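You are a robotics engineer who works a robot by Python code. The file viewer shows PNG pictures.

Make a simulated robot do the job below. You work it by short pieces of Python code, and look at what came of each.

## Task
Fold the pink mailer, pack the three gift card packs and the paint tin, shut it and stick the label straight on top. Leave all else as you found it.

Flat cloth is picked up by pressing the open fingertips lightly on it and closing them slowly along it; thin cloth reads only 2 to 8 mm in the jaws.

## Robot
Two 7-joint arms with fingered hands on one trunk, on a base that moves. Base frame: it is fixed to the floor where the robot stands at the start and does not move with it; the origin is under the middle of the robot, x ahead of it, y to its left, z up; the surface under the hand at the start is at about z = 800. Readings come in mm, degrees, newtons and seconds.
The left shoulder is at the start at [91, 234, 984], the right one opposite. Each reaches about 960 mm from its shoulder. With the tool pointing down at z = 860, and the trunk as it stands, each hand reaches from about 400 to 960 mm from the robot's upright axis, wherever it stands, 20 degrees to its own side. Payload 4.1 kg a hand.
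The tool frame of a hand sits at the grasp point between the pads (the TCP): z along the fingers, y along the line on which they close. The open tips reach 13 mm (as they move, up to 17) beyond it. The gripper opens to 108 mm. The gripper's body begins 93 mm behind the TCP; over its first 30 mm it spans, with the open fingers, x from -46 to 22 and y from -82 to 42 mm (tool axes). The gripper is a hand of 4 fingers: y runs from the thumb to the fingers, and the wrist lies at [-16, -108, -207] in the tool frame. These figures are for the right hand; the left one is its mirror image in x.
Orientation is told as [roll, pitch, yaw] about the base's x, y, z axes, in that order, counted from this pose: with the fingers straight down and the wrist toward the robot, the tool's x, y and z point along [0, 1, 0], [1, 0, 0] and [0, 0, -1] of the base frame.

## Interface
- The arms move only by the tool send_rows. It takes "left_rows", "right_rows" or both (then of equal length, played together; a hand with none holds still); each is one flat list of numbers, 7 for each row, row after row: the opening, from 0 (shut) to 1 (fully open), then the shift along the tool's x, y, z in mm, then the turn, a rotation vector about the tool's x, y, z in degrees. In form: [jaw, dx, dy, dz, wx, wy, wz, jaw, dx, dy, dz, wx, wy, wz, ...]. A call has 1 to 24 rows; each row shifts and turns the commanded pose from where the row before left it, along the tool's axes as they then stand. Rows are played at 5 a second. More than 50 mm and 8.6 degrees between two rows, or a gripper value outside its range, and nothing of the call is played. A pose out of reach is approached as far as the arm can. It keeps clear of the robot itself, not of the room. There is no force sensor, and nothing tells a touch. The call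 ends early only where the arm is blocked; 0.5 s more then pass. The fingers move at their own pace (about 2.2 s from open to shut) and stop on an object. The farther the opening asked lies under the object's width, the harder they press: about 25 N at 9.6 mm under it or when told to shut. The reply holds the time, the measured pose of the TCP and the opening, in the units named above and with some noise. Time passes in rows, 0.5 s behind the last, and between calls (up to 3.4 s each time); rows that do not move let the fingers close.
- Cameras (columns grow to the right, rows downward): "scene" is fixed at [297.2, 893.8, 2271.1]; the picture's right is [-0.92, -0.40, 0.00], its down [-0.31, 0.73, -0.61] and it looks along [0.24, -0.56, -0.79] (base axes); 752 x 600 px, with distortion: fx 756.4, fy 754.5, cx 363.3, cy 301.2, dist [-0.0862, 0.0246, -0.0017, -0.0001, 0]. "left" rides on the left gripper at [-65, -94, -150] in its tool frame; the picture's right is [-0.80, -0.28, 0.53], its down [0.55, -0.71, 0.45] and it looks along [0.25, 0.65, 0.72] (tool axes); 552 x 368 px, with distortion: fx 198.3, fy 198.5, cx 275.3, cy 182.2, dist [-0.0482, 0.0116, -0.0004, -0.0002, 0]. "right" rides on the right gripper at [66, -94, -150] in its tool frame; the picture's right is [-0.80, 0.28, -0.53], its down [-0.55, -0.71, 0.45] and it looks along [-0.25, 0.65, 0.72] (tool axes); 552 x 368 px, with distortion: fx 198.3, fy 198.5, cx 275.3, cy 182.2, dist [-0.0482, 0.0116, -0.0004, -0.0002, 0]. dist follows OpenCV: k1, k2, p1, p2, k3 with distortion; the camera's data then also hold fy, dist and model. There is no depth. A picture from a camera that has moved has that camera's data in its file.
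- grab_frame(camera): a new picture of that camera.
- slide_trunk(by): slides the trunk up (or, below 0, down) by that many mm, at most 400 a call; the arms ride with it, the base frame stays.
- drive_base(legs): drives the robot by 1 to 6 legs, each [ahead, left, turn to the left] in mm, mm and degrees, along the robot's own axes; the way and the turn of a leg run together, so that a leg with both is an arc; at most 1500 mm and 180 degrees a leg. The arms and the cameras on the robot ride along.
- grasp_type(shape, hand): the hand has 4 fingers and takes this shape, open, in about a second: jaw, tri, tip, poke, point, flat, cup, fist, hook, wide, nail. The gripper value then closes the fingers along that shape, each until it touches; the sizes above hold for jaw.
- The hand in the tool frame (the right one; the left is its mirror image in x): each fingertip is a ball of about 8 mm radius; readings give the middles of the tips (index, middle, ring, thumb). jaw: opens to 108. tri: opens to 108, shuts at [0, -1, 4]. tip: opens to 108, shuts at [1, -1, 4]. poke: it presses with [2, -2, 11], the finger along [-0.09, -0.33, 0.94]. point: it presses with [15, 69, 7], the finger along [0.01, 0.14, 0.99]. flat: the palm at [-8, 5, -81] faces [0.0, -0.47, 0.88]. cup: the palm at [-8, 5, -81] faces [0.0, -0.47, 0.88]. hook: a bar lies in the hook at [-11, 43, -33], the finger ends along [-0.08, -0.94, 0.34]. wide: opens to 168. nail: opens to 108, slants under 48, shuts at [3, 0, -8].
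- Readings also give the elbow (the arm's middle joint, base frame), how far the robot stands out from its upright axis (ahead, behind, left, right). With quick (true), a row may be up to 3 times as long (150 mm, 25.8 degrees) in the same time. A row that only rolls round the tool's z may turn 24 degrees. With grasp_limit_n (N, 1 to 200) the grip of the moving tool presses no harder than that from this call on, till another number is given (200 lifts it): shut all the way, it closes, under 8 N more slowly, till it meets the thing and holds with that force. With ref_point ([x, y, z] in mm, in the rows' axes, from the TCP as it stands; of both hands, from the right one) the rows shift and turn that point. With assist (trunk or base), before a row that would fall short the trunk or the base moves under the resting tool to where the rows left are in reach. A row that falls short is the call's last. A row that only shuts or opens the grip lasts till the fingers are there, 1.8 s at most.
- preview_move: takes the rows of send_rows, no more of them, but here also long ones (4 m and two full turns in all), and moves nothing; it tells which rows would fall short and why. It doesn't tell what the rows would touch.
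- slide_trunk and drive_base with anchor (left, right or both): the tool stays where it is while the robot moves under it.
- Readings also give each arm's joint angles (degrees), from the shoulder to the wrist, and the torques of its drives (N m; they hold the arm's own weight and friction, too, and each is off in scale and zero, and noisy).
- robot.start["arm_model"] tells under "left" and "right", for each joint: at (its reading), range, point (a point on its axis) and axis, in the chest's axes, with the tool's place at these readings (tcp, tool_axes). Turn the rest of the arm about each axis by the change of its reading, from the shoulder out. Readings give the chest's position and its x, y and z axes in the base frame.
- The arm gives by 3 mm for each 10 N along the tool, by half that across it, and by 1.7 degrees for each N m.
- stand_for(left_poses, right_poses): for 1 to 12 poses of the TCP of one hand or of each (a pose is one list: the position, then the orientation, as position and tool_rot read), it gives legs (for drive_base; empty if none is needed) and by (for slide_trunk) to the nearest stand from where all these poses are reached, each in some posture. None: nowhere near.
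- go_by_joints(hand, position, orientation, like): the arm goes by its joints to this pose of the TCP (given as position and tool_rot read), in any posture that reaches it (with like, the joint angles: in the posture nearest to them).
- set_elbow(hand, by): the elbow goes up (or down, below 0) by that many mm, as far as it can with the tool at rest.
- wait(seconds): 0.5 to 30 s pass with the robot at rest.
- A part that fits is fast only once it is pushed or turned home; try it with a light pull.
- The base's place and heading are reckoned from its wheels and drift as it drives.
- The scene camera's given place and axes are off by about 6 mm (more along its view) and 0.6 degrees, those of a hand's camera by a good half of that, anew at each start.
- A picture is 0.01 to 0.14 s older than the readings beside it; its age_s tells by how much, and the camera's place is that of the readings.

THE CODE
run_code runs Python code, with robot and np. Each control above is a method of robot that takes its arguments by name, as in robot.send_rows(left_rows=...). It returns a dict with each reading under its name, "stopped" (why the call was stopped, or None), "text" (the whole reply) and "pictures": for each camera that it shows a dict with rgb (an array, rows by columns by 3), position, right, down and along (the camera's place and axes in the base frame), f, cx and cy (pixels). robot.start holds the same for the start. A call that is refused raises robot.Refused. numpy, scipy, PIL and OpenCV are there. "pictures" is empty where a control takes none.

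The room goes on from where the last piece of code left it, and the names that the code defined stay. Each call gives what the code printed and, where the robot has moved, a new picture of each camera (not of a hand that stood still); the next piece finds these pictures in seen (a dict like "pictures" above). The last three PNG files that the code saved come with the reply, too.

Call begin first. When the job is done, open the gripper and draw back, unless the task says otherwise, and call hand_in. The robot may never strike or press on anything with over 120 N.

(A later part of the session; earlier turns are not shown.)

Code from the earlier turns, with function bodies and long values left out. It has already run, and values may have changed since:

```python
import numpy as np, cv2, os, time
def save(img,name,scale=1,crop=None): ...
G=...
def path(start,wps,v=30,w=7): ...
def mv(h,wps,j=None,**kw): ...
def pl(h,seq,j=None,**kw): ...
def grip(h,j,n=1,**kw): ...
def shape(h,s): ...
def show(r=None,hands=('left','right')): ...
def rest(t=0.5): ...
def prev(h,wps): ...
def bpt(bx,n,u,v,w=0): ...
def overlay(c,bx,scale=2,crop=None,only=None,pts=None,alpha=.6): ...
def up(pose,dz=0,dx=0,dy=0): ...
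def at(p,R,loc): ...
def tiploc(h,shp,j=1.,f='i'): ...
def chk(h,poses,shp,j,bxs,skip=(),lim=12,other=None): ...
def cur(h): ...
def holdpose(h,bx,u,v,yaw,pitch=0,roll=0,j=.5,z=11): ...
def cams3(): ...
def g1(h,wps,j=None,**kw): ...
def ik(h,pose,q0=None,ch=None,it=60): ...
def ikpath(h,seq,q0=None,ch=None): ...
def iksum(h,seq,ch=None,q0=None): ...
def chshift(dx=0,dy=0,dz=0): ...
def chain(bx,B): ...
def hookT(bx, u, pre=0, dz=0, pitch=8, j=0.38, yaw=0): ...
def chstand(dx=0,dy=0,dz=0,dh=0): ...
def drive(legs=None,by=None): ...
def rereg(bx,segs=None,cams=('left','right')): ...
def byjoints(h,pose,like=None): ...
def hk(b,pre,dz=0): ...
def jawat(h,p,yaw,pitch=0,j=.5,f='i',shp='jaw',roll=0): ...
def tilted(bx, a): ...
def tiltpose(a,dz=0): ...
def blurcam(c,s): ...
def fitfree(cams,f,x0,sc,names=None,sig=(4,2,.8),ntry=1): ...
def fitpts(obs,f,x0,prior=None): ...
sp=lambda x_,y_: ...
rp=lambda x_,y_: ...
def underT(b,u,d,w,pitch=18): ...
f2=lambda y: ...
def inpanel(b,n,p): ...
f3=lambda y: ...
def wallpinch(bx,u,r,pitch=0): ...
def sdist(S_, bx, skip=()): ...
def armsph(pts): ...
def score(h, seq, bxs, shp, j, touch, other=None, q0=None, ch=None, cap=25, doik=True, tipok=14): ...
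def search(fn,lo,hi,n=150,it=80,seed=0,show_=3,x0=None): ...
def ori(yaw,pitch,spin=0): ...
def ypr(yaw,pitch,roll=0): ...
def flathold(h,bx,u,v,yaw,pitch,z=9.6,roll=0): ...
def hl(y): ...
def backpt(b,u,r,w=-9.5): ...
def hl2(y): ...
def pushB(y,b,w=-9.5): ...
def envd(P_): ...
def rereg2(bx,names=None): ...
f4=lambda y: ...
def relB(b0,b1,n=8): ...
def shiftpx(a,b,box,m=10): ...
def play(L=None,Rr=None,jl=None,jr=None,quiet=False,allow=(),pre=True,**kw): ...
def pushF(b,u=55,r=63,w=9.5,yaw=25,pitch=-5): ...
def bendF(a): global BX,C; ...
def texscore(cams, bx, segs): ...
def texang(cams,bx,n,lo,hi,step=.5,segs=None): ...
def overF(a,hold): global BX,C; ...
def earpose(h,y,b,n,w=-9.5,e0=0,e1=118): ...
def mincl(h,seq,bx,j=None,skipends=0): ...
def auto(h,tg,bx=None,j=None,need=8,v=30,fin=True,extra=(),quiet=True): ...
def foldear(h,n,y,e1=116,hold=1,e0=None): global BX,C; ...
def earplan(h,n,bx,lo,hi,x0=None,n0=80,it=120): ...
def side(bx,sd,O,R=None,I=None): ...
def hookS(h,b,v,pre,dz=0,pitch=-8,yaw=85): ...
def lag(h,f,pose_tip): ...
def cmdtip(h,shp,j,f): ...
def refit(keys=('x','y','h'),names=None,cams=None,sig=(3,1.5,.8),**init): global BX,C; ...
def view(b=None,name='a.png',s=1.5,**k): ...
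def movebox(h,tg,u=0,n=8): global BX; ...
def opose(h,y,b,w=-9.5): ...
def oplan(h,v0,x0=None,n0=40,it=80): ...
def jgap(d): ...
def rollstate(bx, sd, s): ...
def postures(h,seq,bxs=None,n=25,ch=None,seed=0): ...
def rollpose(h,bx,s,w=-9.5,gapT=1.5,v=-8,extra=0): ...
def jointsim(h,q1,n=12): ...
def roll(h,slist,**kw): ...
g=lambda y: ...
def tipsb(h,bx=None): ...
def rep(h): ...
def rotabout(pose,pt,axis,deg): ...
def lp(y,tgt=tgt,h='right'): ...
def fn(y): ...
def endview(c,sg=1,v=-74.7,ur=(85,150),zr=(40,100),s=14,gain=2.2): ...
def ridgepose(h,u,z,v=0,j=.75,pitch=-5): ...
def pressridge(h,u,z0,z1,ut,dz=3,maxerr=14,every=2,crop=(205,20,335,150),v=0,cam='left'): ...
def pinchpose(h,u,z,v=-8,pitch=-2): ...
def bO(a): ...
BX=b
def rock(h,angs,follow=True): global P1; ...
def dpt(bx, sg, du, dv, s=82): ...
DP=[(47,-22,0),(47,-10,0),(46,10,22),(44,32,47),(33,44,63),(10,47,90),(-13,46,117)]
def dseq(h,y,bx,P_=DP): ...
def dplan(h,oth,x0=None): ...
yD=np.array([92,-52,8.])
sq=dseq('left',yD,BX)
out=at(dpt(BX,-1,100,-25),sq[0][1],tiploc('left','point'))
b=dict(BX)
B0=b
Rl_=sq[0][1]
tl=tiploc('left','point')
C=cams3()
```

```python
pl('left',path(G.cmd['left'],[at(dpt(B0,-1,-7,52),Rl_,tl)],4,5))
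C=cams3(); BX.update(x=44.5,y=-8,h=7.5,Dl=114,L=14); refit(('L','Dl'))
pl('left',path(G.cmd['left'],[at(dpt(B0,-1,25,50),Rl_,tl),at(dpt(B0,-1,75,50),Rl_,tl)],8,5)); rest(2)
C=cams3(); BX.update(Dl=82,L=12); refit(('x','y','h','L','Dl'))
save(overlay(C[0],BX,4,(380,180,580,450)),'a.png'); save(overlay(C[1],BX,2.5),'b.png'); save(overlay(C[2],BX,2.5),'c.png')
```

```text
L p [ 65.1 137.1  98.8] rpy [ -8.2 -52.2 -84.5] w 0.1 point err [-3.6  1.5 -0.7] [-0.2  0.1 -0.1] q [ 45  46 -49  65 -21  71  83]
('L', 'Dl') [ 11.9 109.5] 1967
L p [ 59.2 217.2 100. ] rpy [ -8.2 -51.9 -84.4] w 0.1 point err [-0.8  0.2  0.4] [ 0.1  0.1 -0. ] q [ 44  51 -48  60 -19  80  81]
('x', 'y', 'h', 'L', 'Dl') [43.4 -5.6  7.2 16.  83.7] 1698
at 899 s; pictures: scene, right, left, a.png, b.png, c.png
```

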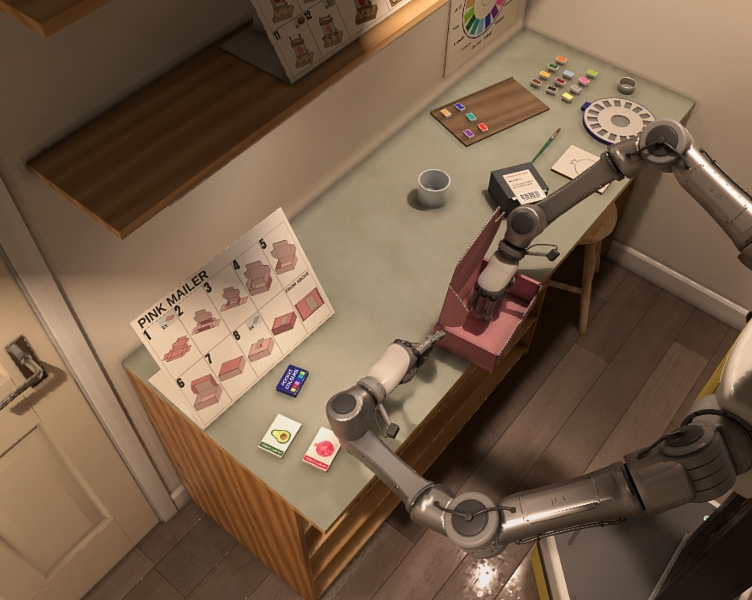

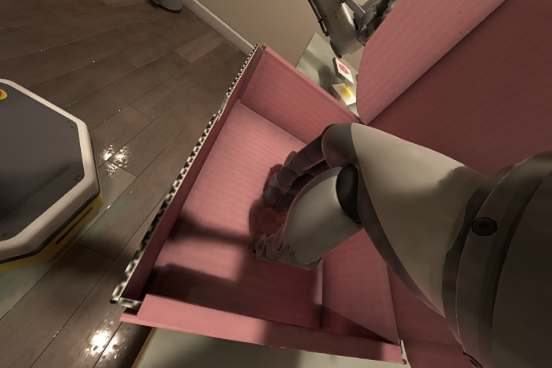

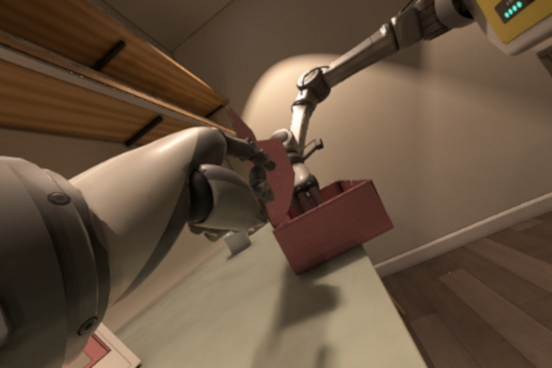

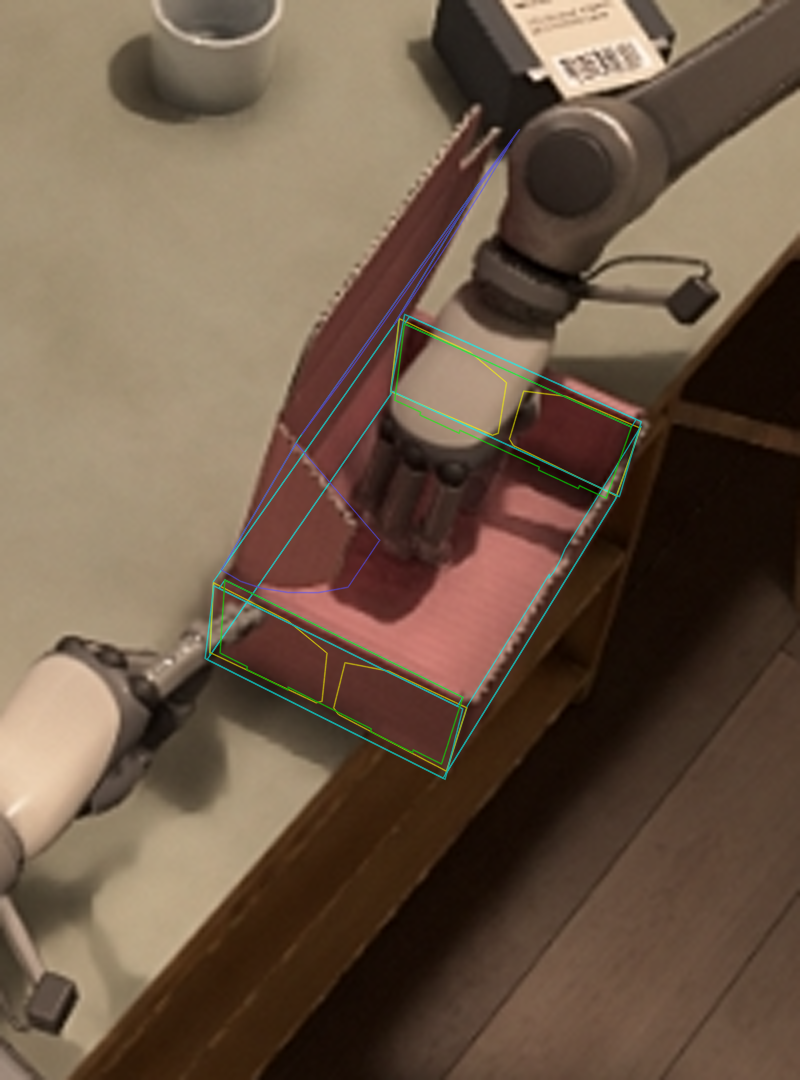

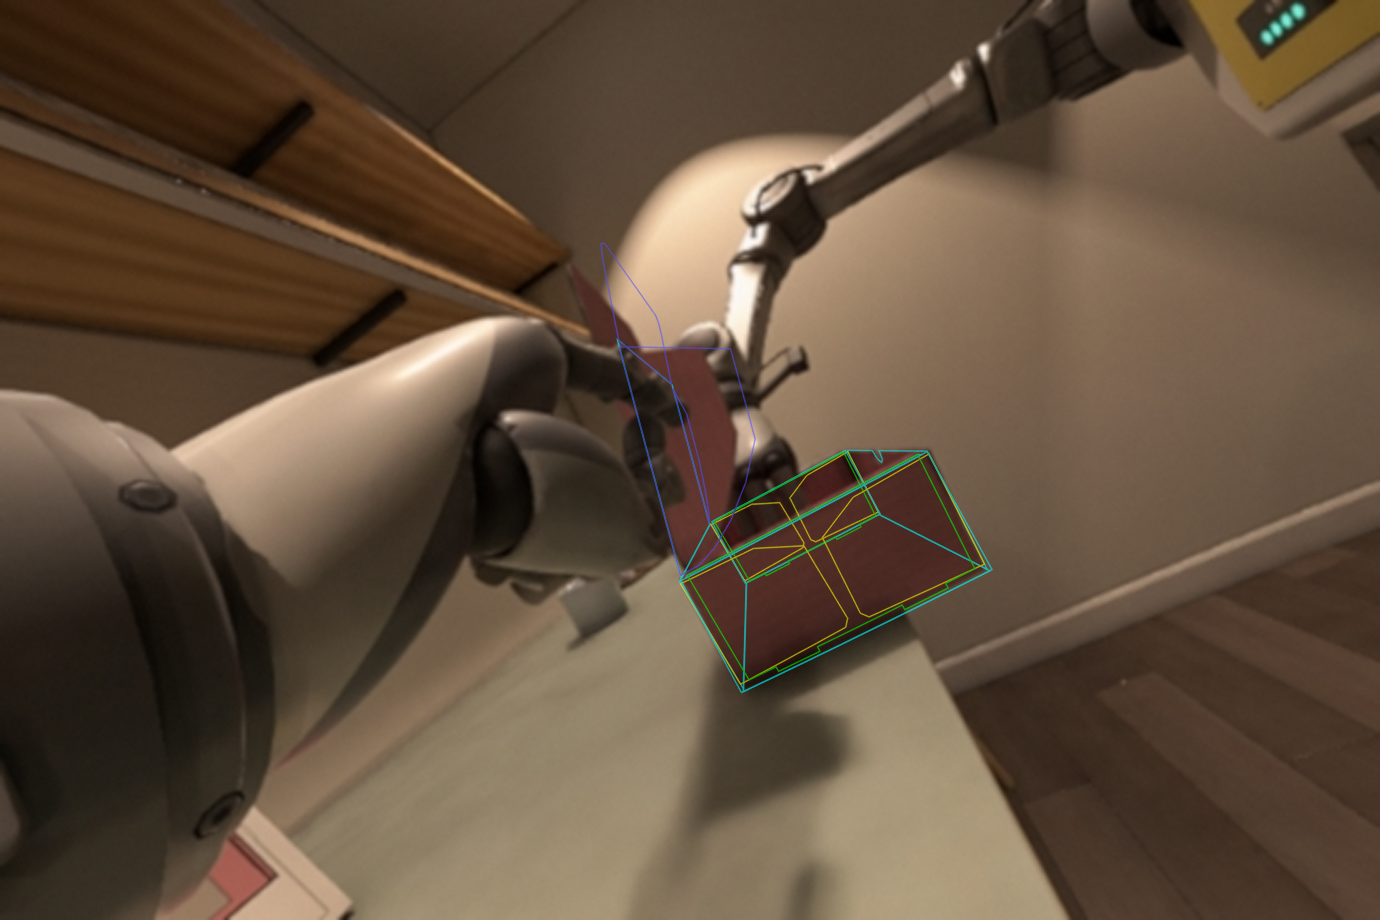

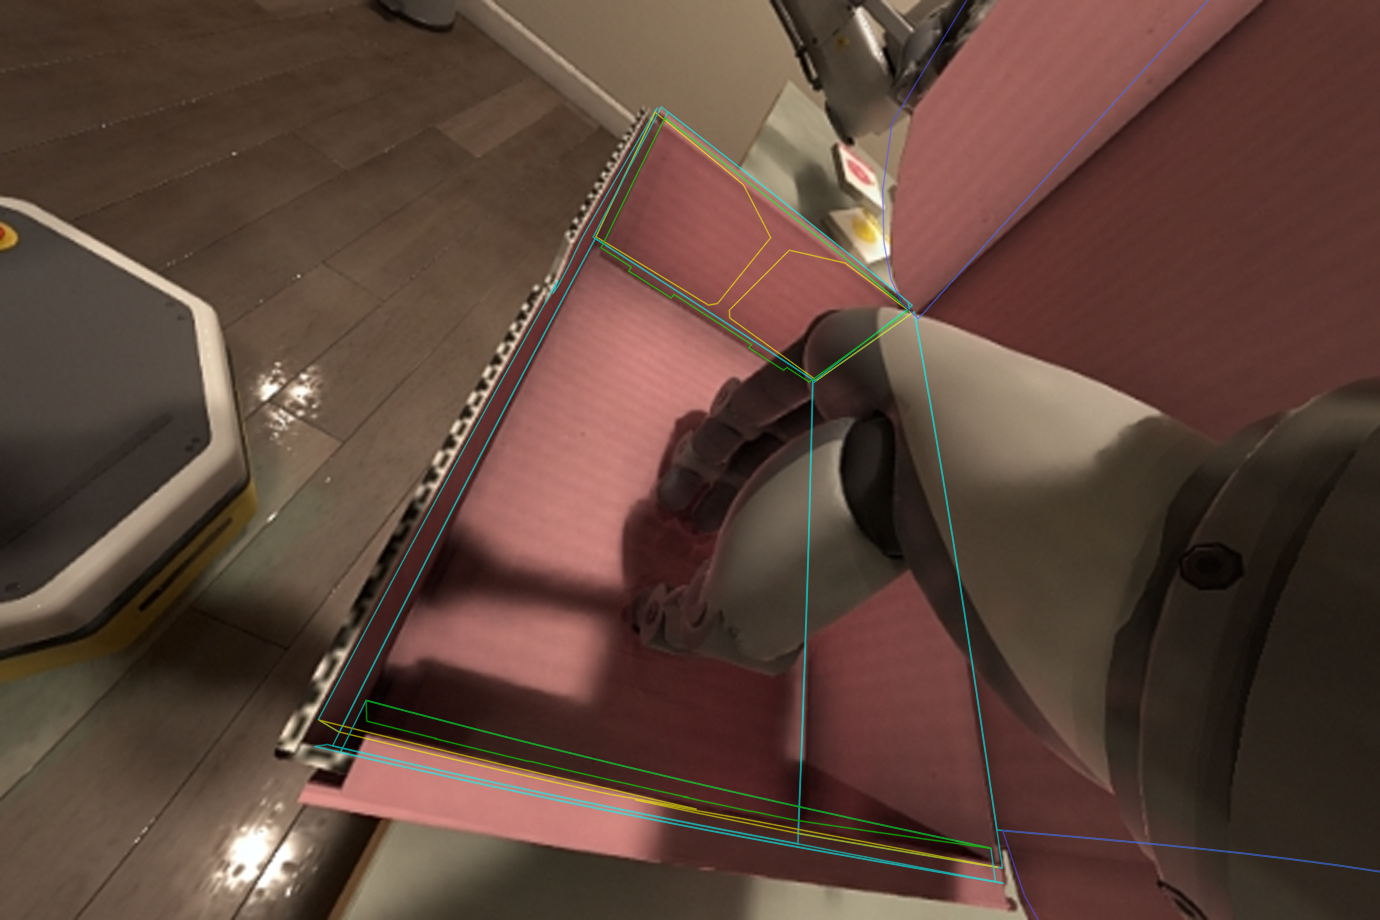

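```python
BX.update(x=44.5,y=-8.5,h=7.5,L=9,Dl=78); refit(('L','Dl','T')); refit(('x','y','h','L','Dl','T'))
save(overlay(C[0],BX,4,(380,180,580,450)),'a.png'); save(overlay(C[2],BX,2.5),'c.png'); print(BX)
```

```text
('L', 'Dl', 'T') [11.  73.6 -2. ] 1880
('x', 'y', 'h', 'L', 'Dl', 'T') [42.4 -5.5  7.3 10.1 78.8 -0.4] 1865
{'x': 42.39177709884354, 'y': -5.520232125891559, 'h': 7.3485951239842935, 'F': 88, 'B': 87.5, 'L': 10.082203345940503, 'T': -0.3512811623771195, 'EBr': 90, 'EFr': 90, 'EBl': 90, 'EFl': 90, 'Or': 90, 'Rr': 90, 'Ir': 90, 'Ol': 90, 'Rl': 90, 'Il': 90, 'Dl': 78.82065697514598, 'Dr': 0}
at 899 s; pictures: a.png, c.png
```

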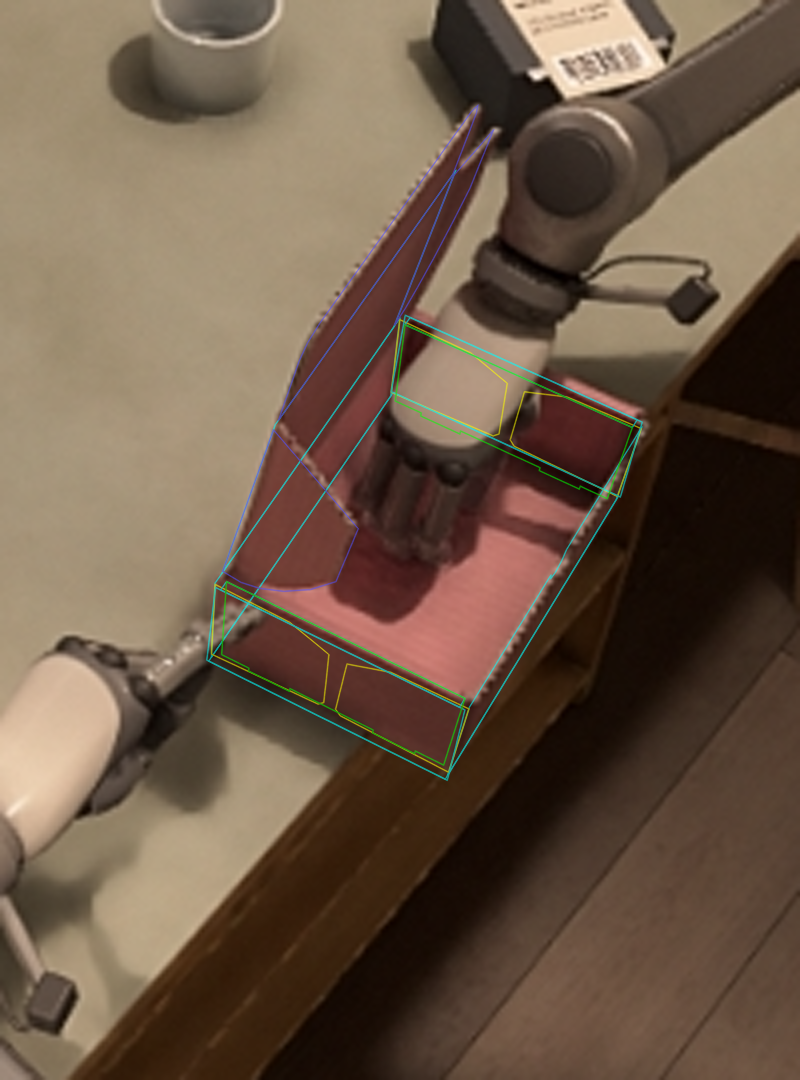

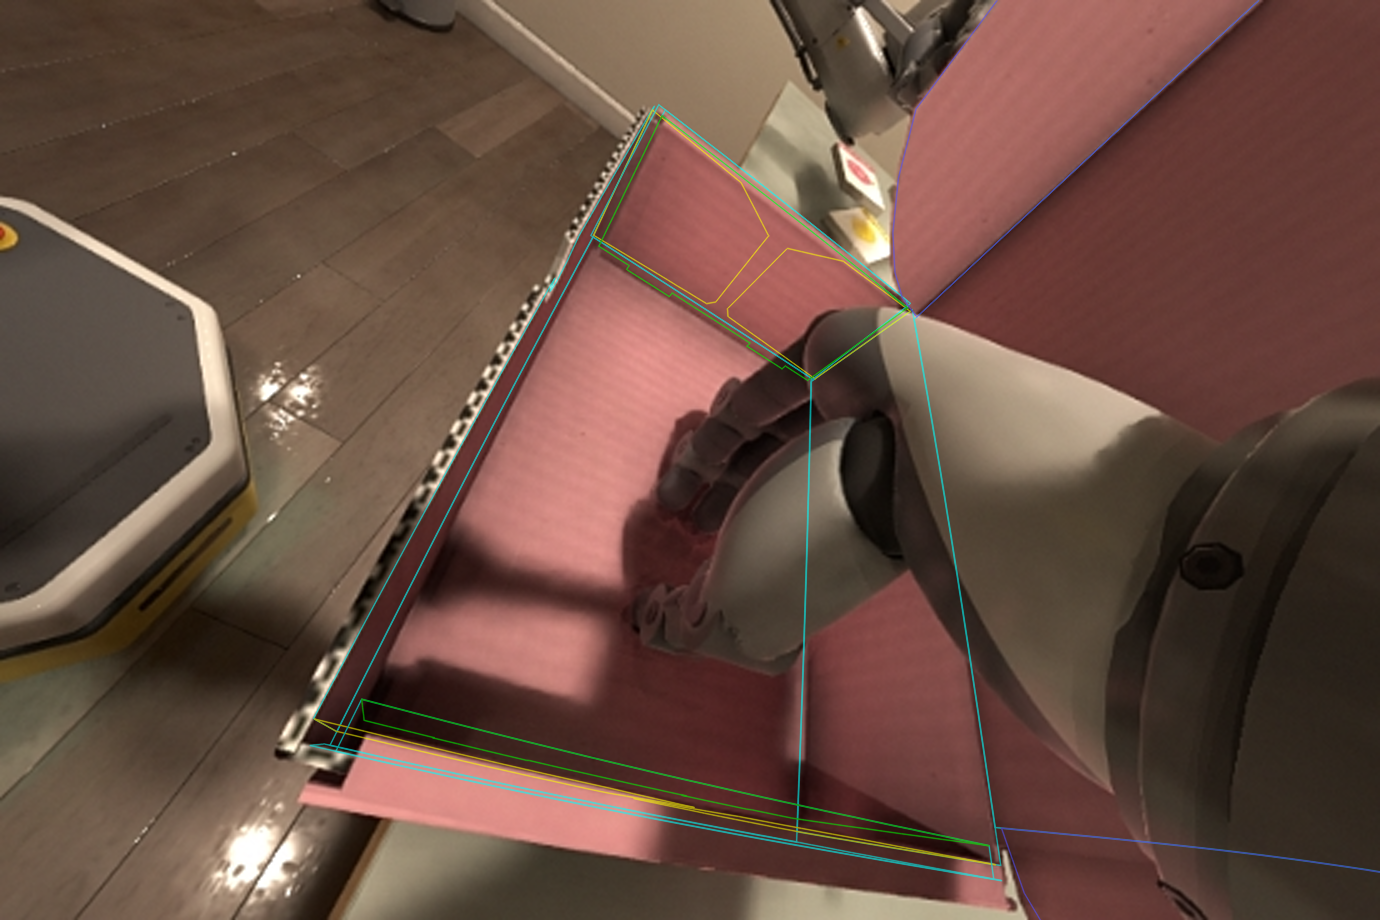

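```python
BX.update(x=43.8,y=-7.5,h=7.4,L=10.3,Dl=78,T=0)
w=[up(G.cmd['right'],14),up(G.cmd['right'],110,-25,0),up(G.cmd['right'],130,-40,-120)]
print(chk('right',path(G.cmd['right'],w,10)[2:],'jaw',.3,BX,('base','table')))
mv('right',w,v=20)
shape('left','jaw'); shape('right','point')
bt=dict(BX,L=24)
def fn(y):
    hp_=holdpose('left',BX,y[0],y[1],y[2],j=.3)
    s_=score('left',[up(hp_,110,-20),hp_],[BX,bt],'jaw',.3,{'base':'imrt','table':'imrt'},q0=G.last['left_joint angles'],cap=14,tipok=40)
    return (s_[0]+.03*y[1]-.01*abs(y[2]+70),s_[1])
yh=search(fn,[-40,-25,-85],[10,5,-30],n=60,it=40)
hpl=holdpose('left',BX,*yh,j=.3); print(hpl[0])
```

```text
{}
R p [   9.2 -165.3  138.1] rpy [ 0.2 -0.1 87.8] w 31.2 jaw err [ 1.7 -2.3  2.4] [ 0.1  0.2 -0.1] q [ 108   65 -126   99  -19   38   97]
13.6  [  4.1  -5.7 -51.2]
13.5  [-15.1  -3.2 -34.4]
13.6  [  8.8  -6.2 -52.9]
[ 38.8 -17.   14.7]
at 904 s; pictures: scene, right, left
```

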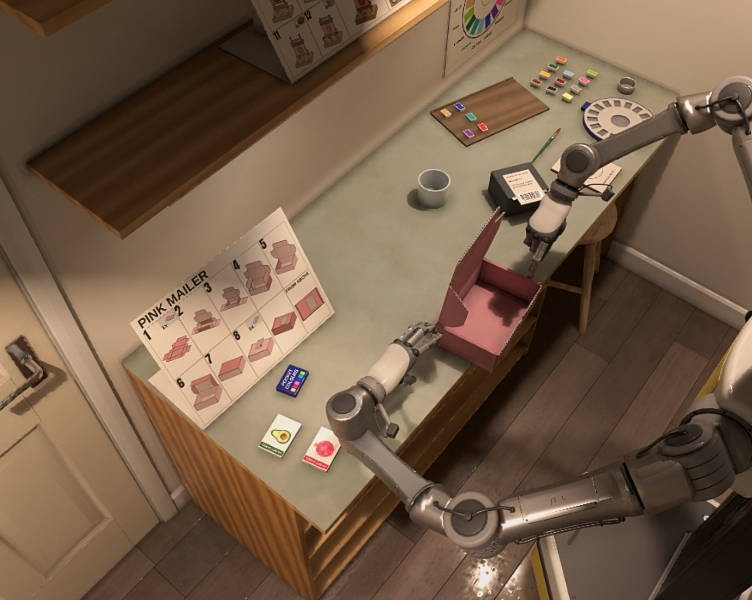

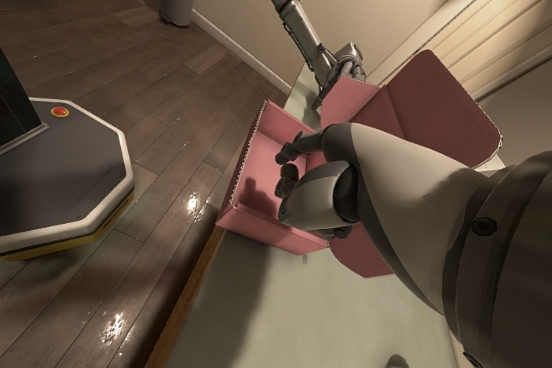

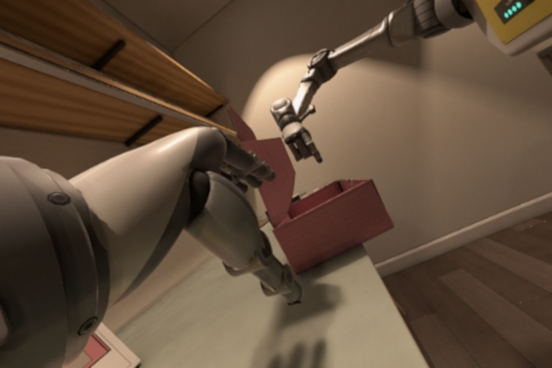

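```python
hpl=holdpose('left',BX,0,-6,-48,j=.3)
grip('left',.3,quiet=True)
auto('left',up(hpl,112,-20)); g1('left',[up(hpl,60,0),up(hpl,4)],skip=('base','table'),quiet=True)
mv('left',up(hpl,-8),v=3,quiet=True); rep('left'); show()
C=cams3(); refit(('x','y','h','L','Dl','T','Dr'))
yD2=dplan('right',cur('left'),x0=[92,-52,8])
save(overlay(C[0],BX,4,(380,180,580,450)),'a.png'); save(overlay(C[1],BX,2.5),'c.png'); print(BX)
```

```text
j 0.30 w 33.7 err [0.1 0.1 9.3] [ 0.2 -0.2  0. ] tips u,z [(23.0, 11.2), (11.2, 11.1), (-0.5, 15.5), (-20.2, 12.1)]
L p [38.  -8.2 16. ] rpy [  0.3  -0.  -40.6] w 33.7 jaw err [0.1 0.1 9.3] [ 0.2 -0.2  0. ] q [  98   42 -119  112   32  -30   90]
R p [   9.1 -164.5  138.1] rpy [ 0.2 -0.1 87.8] w 0.3 point err [ 1.7 -1.4  2.4] [ 0.1  0.2 -0.1] q [ 109   64 -128   99  -17   38   96]
('x', 'y', 'h', 'L', 'Dl', 'T', 'Dr') [ 45.2 -11.    7.4  10.   72.6   4.3   5.4] 1936
10.0 Dr-i@1 [ 81.5 -35.1  10. ]
0.6 Dr-i@1 [102.3 -42.1 -18.9]
{'x': 45.18896228509792, 'y': -10.978805469328043, 'h': 7.381682917482396, 'F': 88, 'B': 87.5, 'L': 9.984407264889615, 'T': 4.326452002114787, 'EBr': 90, 'EFr': 90, 'EBl': 90, 'EFl': 90, 'Or': 90, 'Rr': 90, 'Ir': 90, 'Ol': 90, 'Rl': 90, 'Il': 90, 'Dl': 72.63138619993276, 'Dr': 5.379132739151772}
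at 918 s; pictures: scene, left, a.png, c.png
```

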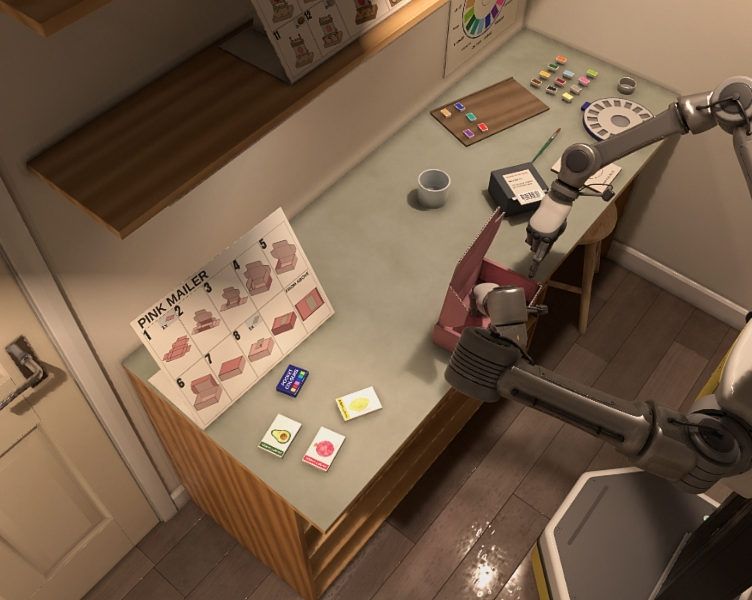

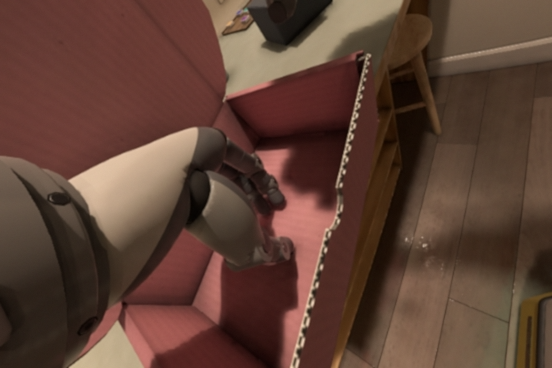

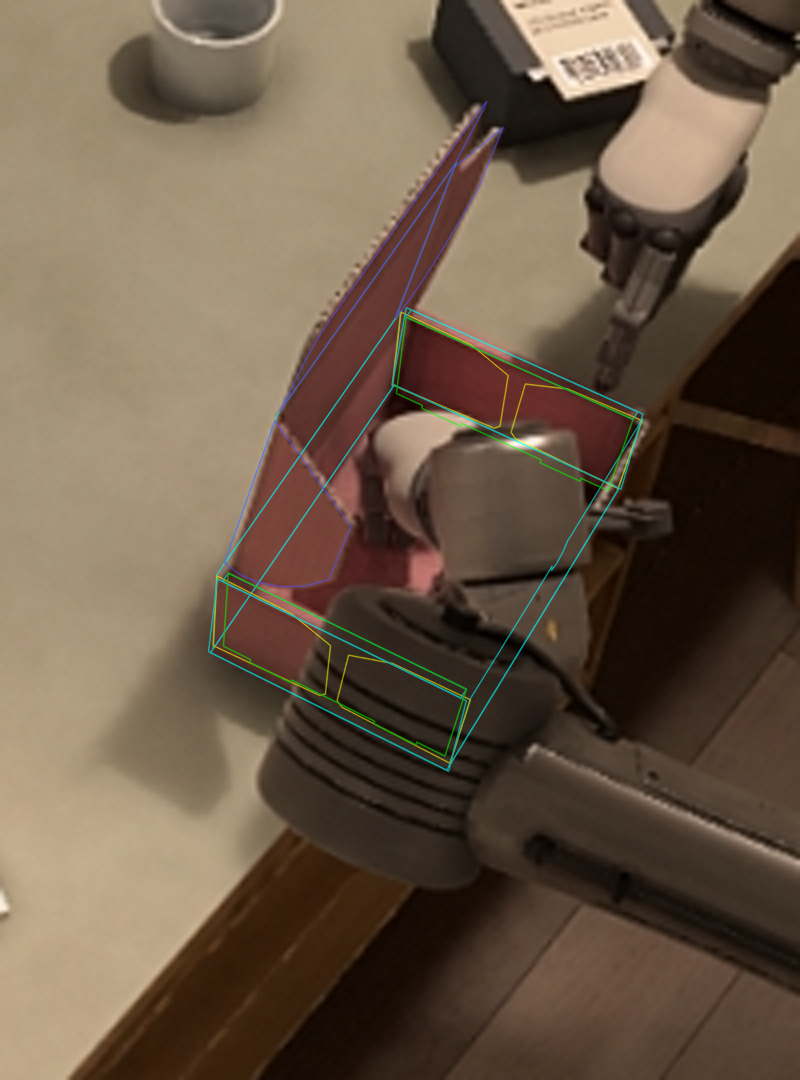

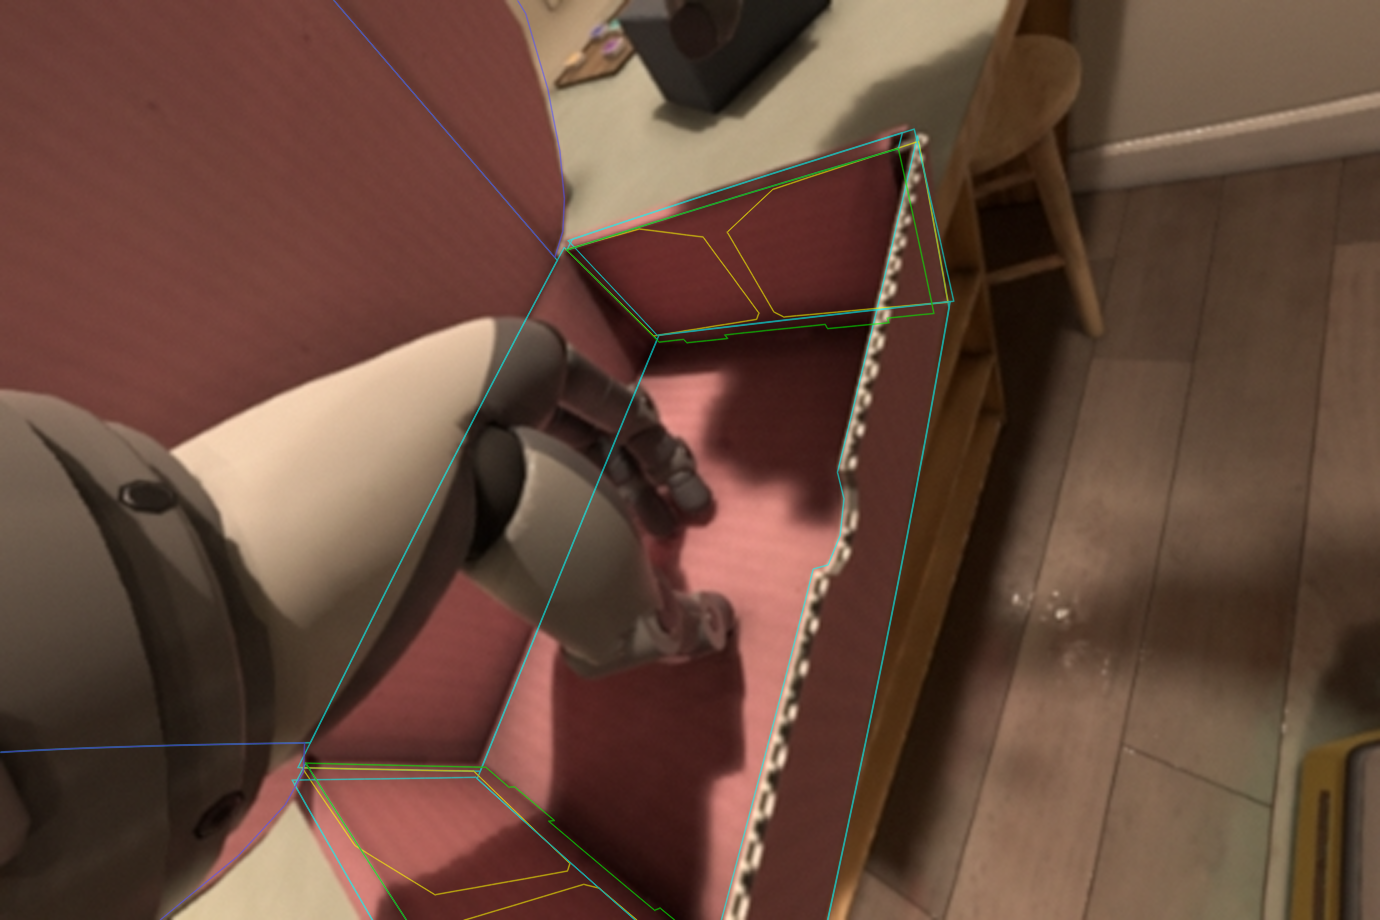

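```python
BX.update(x=44.5,y=-9.5,h=7.4,Dl=76,T=2,Dr=3,L=10.2); B0=dict(BX)
yD2=np.array([82,-35,10.]); sq=dseq('right',yD2,BX,[(47,-24,0),(47,-10,0),(46,10,22),(44,30,47),(33,40,63)])
Rr_=sq[0][1]; tr=tiploc('right','point')
out=at(dpt(BX,1,100,-27),Rr_,tr)
auto('right',out); g1('right',sq[0],quiet=True); show(G.last,['right'])
pl('right',path(G.cmd['right'],sq[1:5],5,5))
C=cams3(); BX.update(Dr=52,L=21); refit(('L','Dr','Dl'))
save(overlay(C[0],BX,4,(380,180,580,450)),'a.png'); save(overlay(C[1],BX,2.5),'b.png'); save(overlay(C[2],BX,2.5),'c.png')
```

```text
Traceback (most recent call last):
  File "code165", line 5, in <module>
    auto('right',out); g1('right',sq[0],quiet=True); show(G.last,['right'])
    ~~~~^^^^^^^^^^^^^
  File "code88", line 27, in auto
    raise RuntimeError('no path need %.1f %s'%(need,last))
RuntimeError: no path need 8.0 right preview: right hand would fall short: row 12, 13 (row 12: the arm is stretched; short by 8.0 mm and 0.0 degrees; no clear posture reaches the last pose from here; it does with the base 100.0 mm ahead and 0.0 to the left; it does with the tool turned by [-7.0, -23.0, -17.0] degrees about the base axes; with assist the robot looks for a place from which the rows are in reach)
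at 918 s; pictures: scene
```

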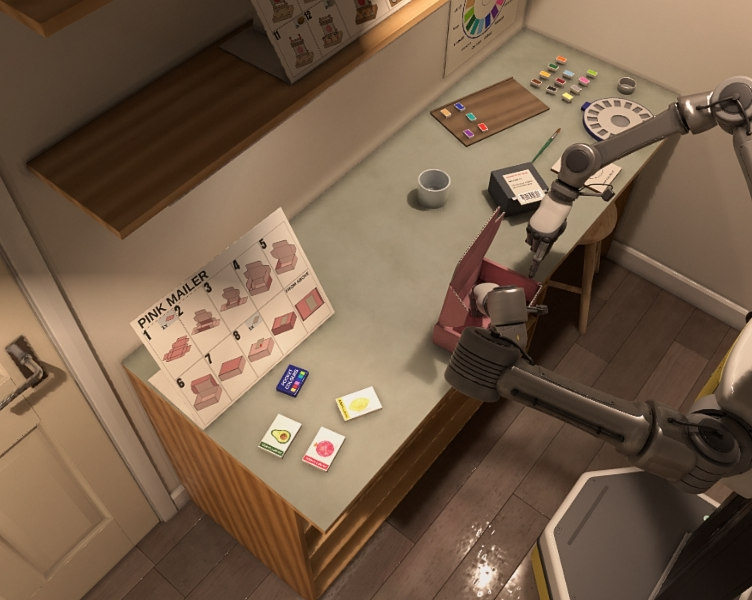

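```python
print([ (k,G.last[k]) for k in G.last if 'stand' in k or 'trunk' in k or 'robot' in k])
DP2=[(85,-22,3),(50,-22,3),(50,-10,3),(48,10,22),(45,30,47),(33,40,63),(10,45,90),(-8,45,112)]
bs=[dict(BX,Dr=d) for _,_,d in DP2]
def fn(y):
    s_=score('right',dseq('right',y,BX,DP2),bs,'point',1,{'Dr':'i'},other=cur('left'),q0=G.last['right_joint angles'],cap=12,tipok=30)
    return (s_[0]-.02*abs(y[0]-85)-.01*abs(y[2]),s_[1])
yD2=search(fn,[55,-60,-40],[88,-5,50],n=60,it=60,show_=3)
sq=dseq('right',yD2,BX,DP2); print(prev('right',sq)[:300])
```

```text
[('trunk travel left (down, up)', [-626.0, 314.0]), ('robot x, y, heading', [-142.7, -7.4, -16.1]), ('stands out', [683.0, 289.0, 429.0, 547.0])]
12.0  [ 84.7 -35.    0.1]
11.8  [ 79.  -14.7   6.2]
11.8  [ 79.6 -18.8   4.8]
every row is in reach
at 918 s; pictures: scene
```

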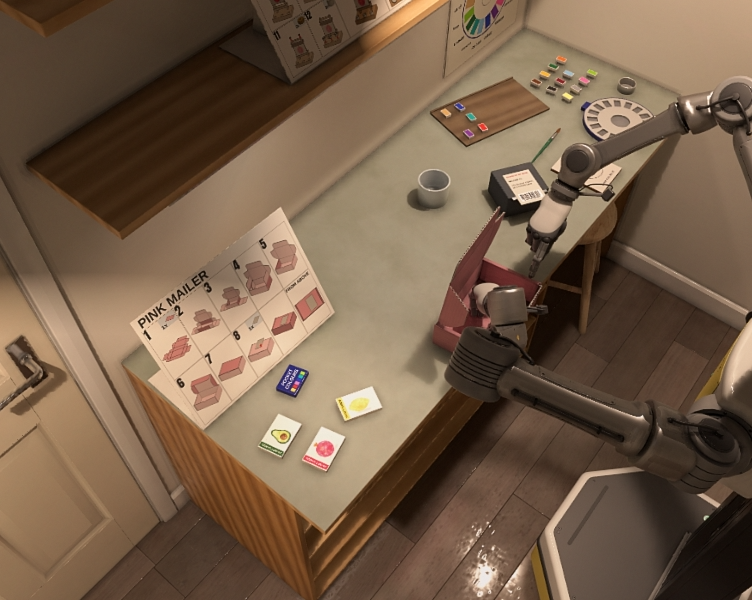

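```python
Rr_=sq[0][1]
auto('right',at(dpt(BX,1,95,25),Rr_,tr)); g1('right',[sq[0],sq[1]],quiet=True,lim=3); show(G.last,['right'])
pl('right',path(G.cmd['right'],sq[2:6],5,5))
C=cams3(); BX.update(Dr=52,L=21); refit(('L','Dr','Dl'))
save(overlay(C[0],BX,4,(380,180,580,450)),'a.png'); save(overlay(C[1],BX,2.5),'b.png'); save(overlay(C[2],BX,2.5),'c.png')
```

```text
R p [ 171.3 -207.6  118.5] rpy [ -0.1 -35.   92.2] w 0.3 point err [0. 0. 0.] [0. 0. 0.] q [  78   46 -109   41   15   81   65]
R p [ 109.9 -198.3  112. ] rpy [  0.5 -35.7  91.4] w 103.5 point err [1.1 1.4 1.4] [ 0.6  0.3 -0.4] q [  77   59 -104   67   11   67   62]
('L', 'Dr', 'Dl') [26.1 38.9 78.8] 1846
at 928 s; pictures: scene, right, a.png, b.png, c.png
```

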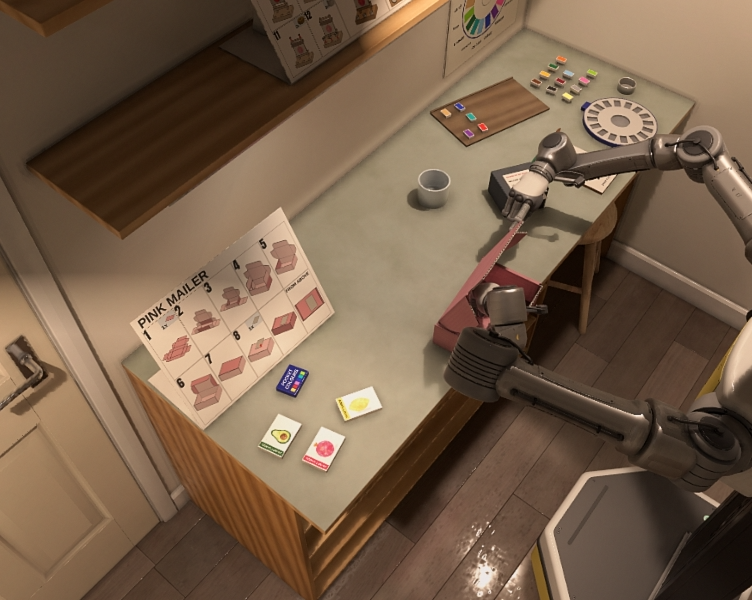

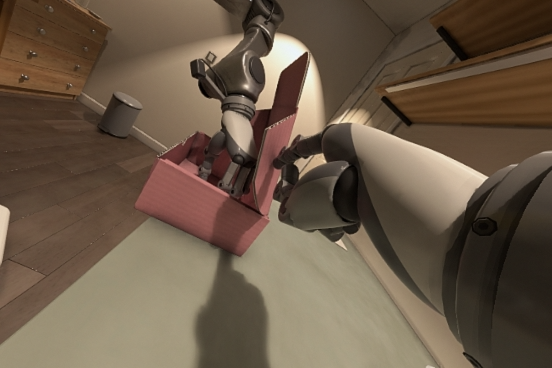

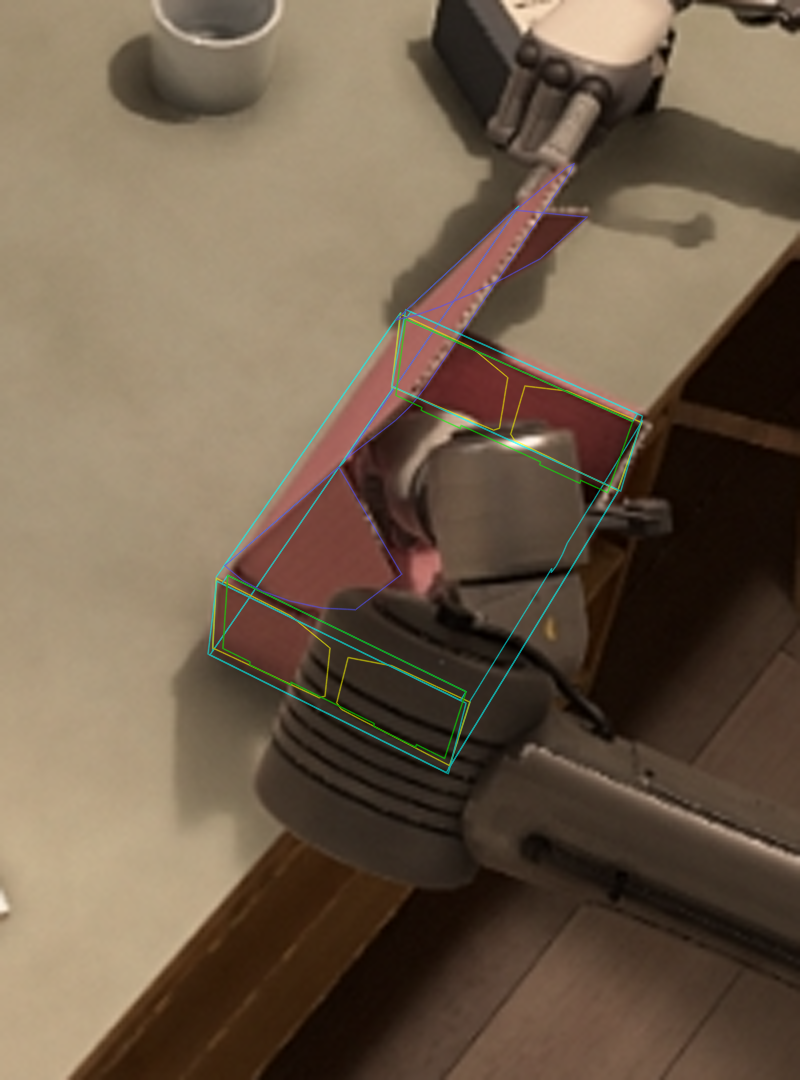

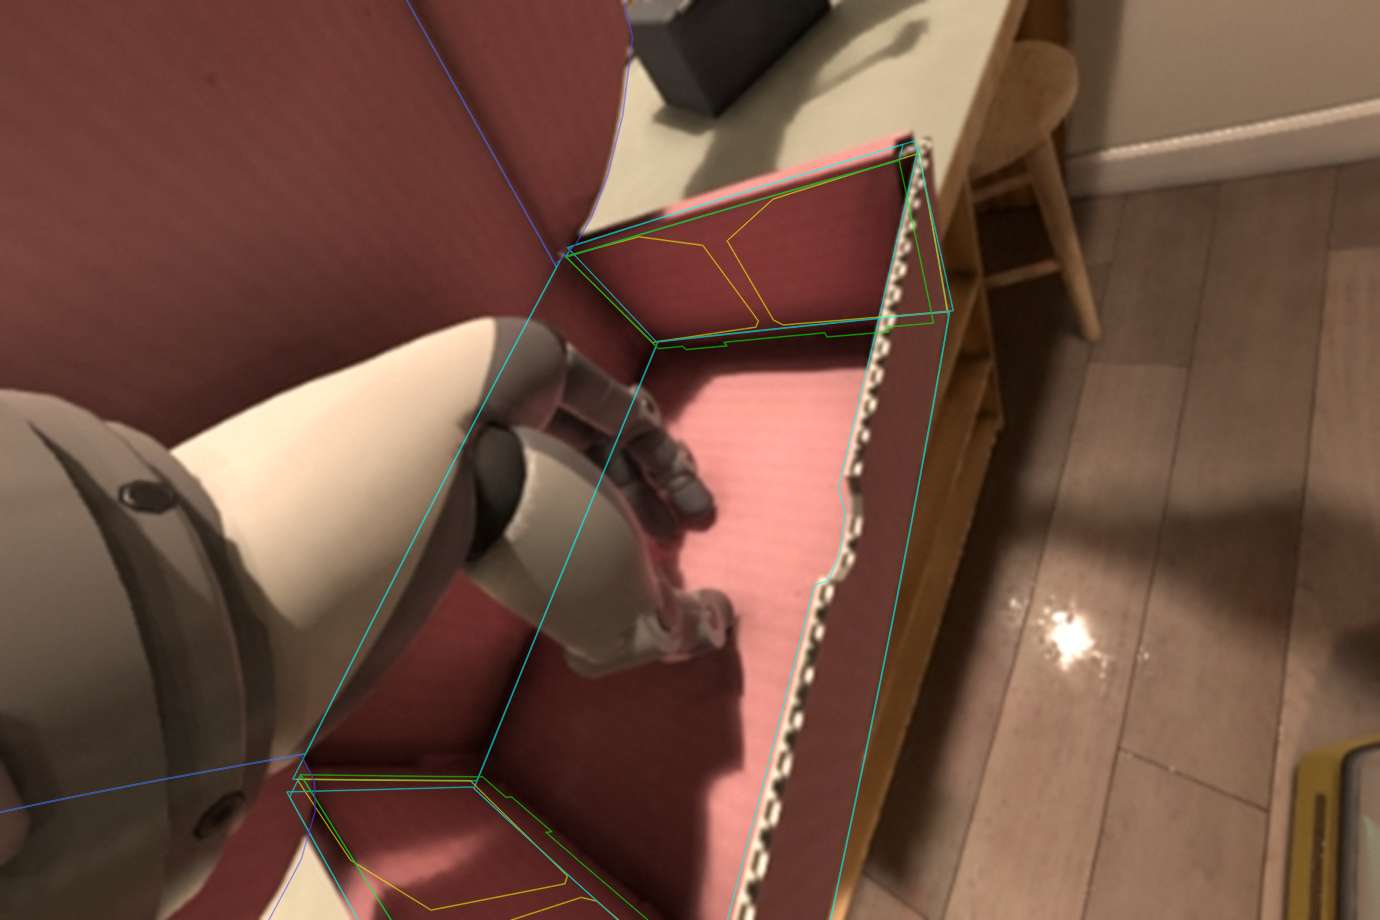

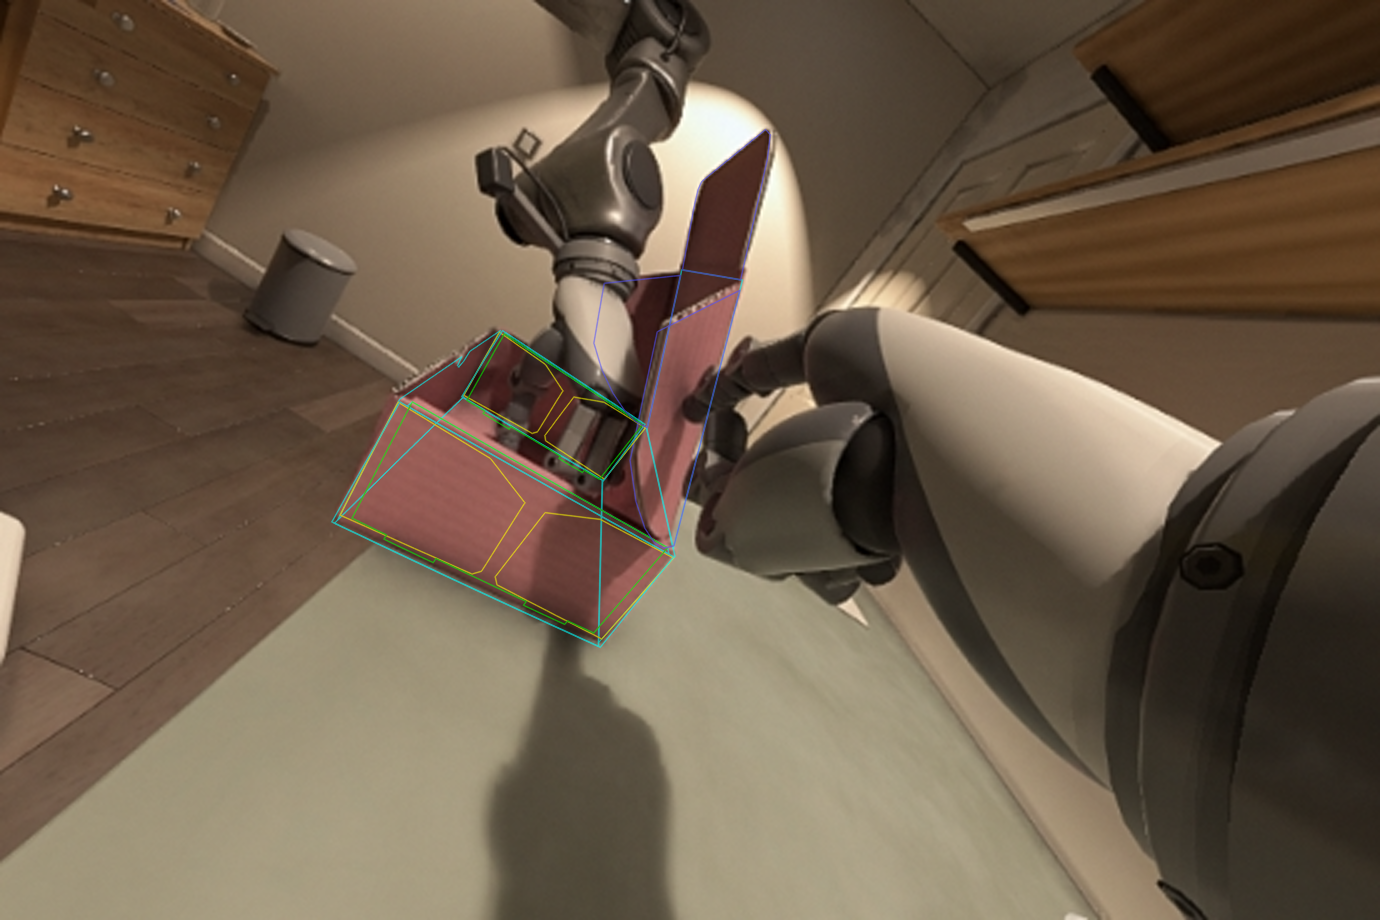

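```python
pl('right',path(G.cmd['right'],[at(dpt(B0,1,22,45),Rr_,tr),at(dpt(B0,1,9,48),Rr_,tr)],3,5))
C=cams3(); BX.update(Dr=88,L=20); refit(('L','Dr','Dl'))
save(overlay(C[0],BX,4,(380,180,580,450)),'a.png'); save(overlay(C[1],BX,2.5),'b.png'); save(overlay(C[2],BX,2.5),'c.png')
```

```text
R p [  99.  -178.2  111.2] rpy [  0.3 -35.7  91.8] w 0.0 point err [ 1.1 -1.3  1.7] [ 0.6  0.2 -0.1] q [  77   59 -103   72   10   62   62]
('L', 'Dr', 'Dl') [20.8 95.8 80.2] 1960
at 931 s; pictures: scene, right, a.png, b.png, c.png
```

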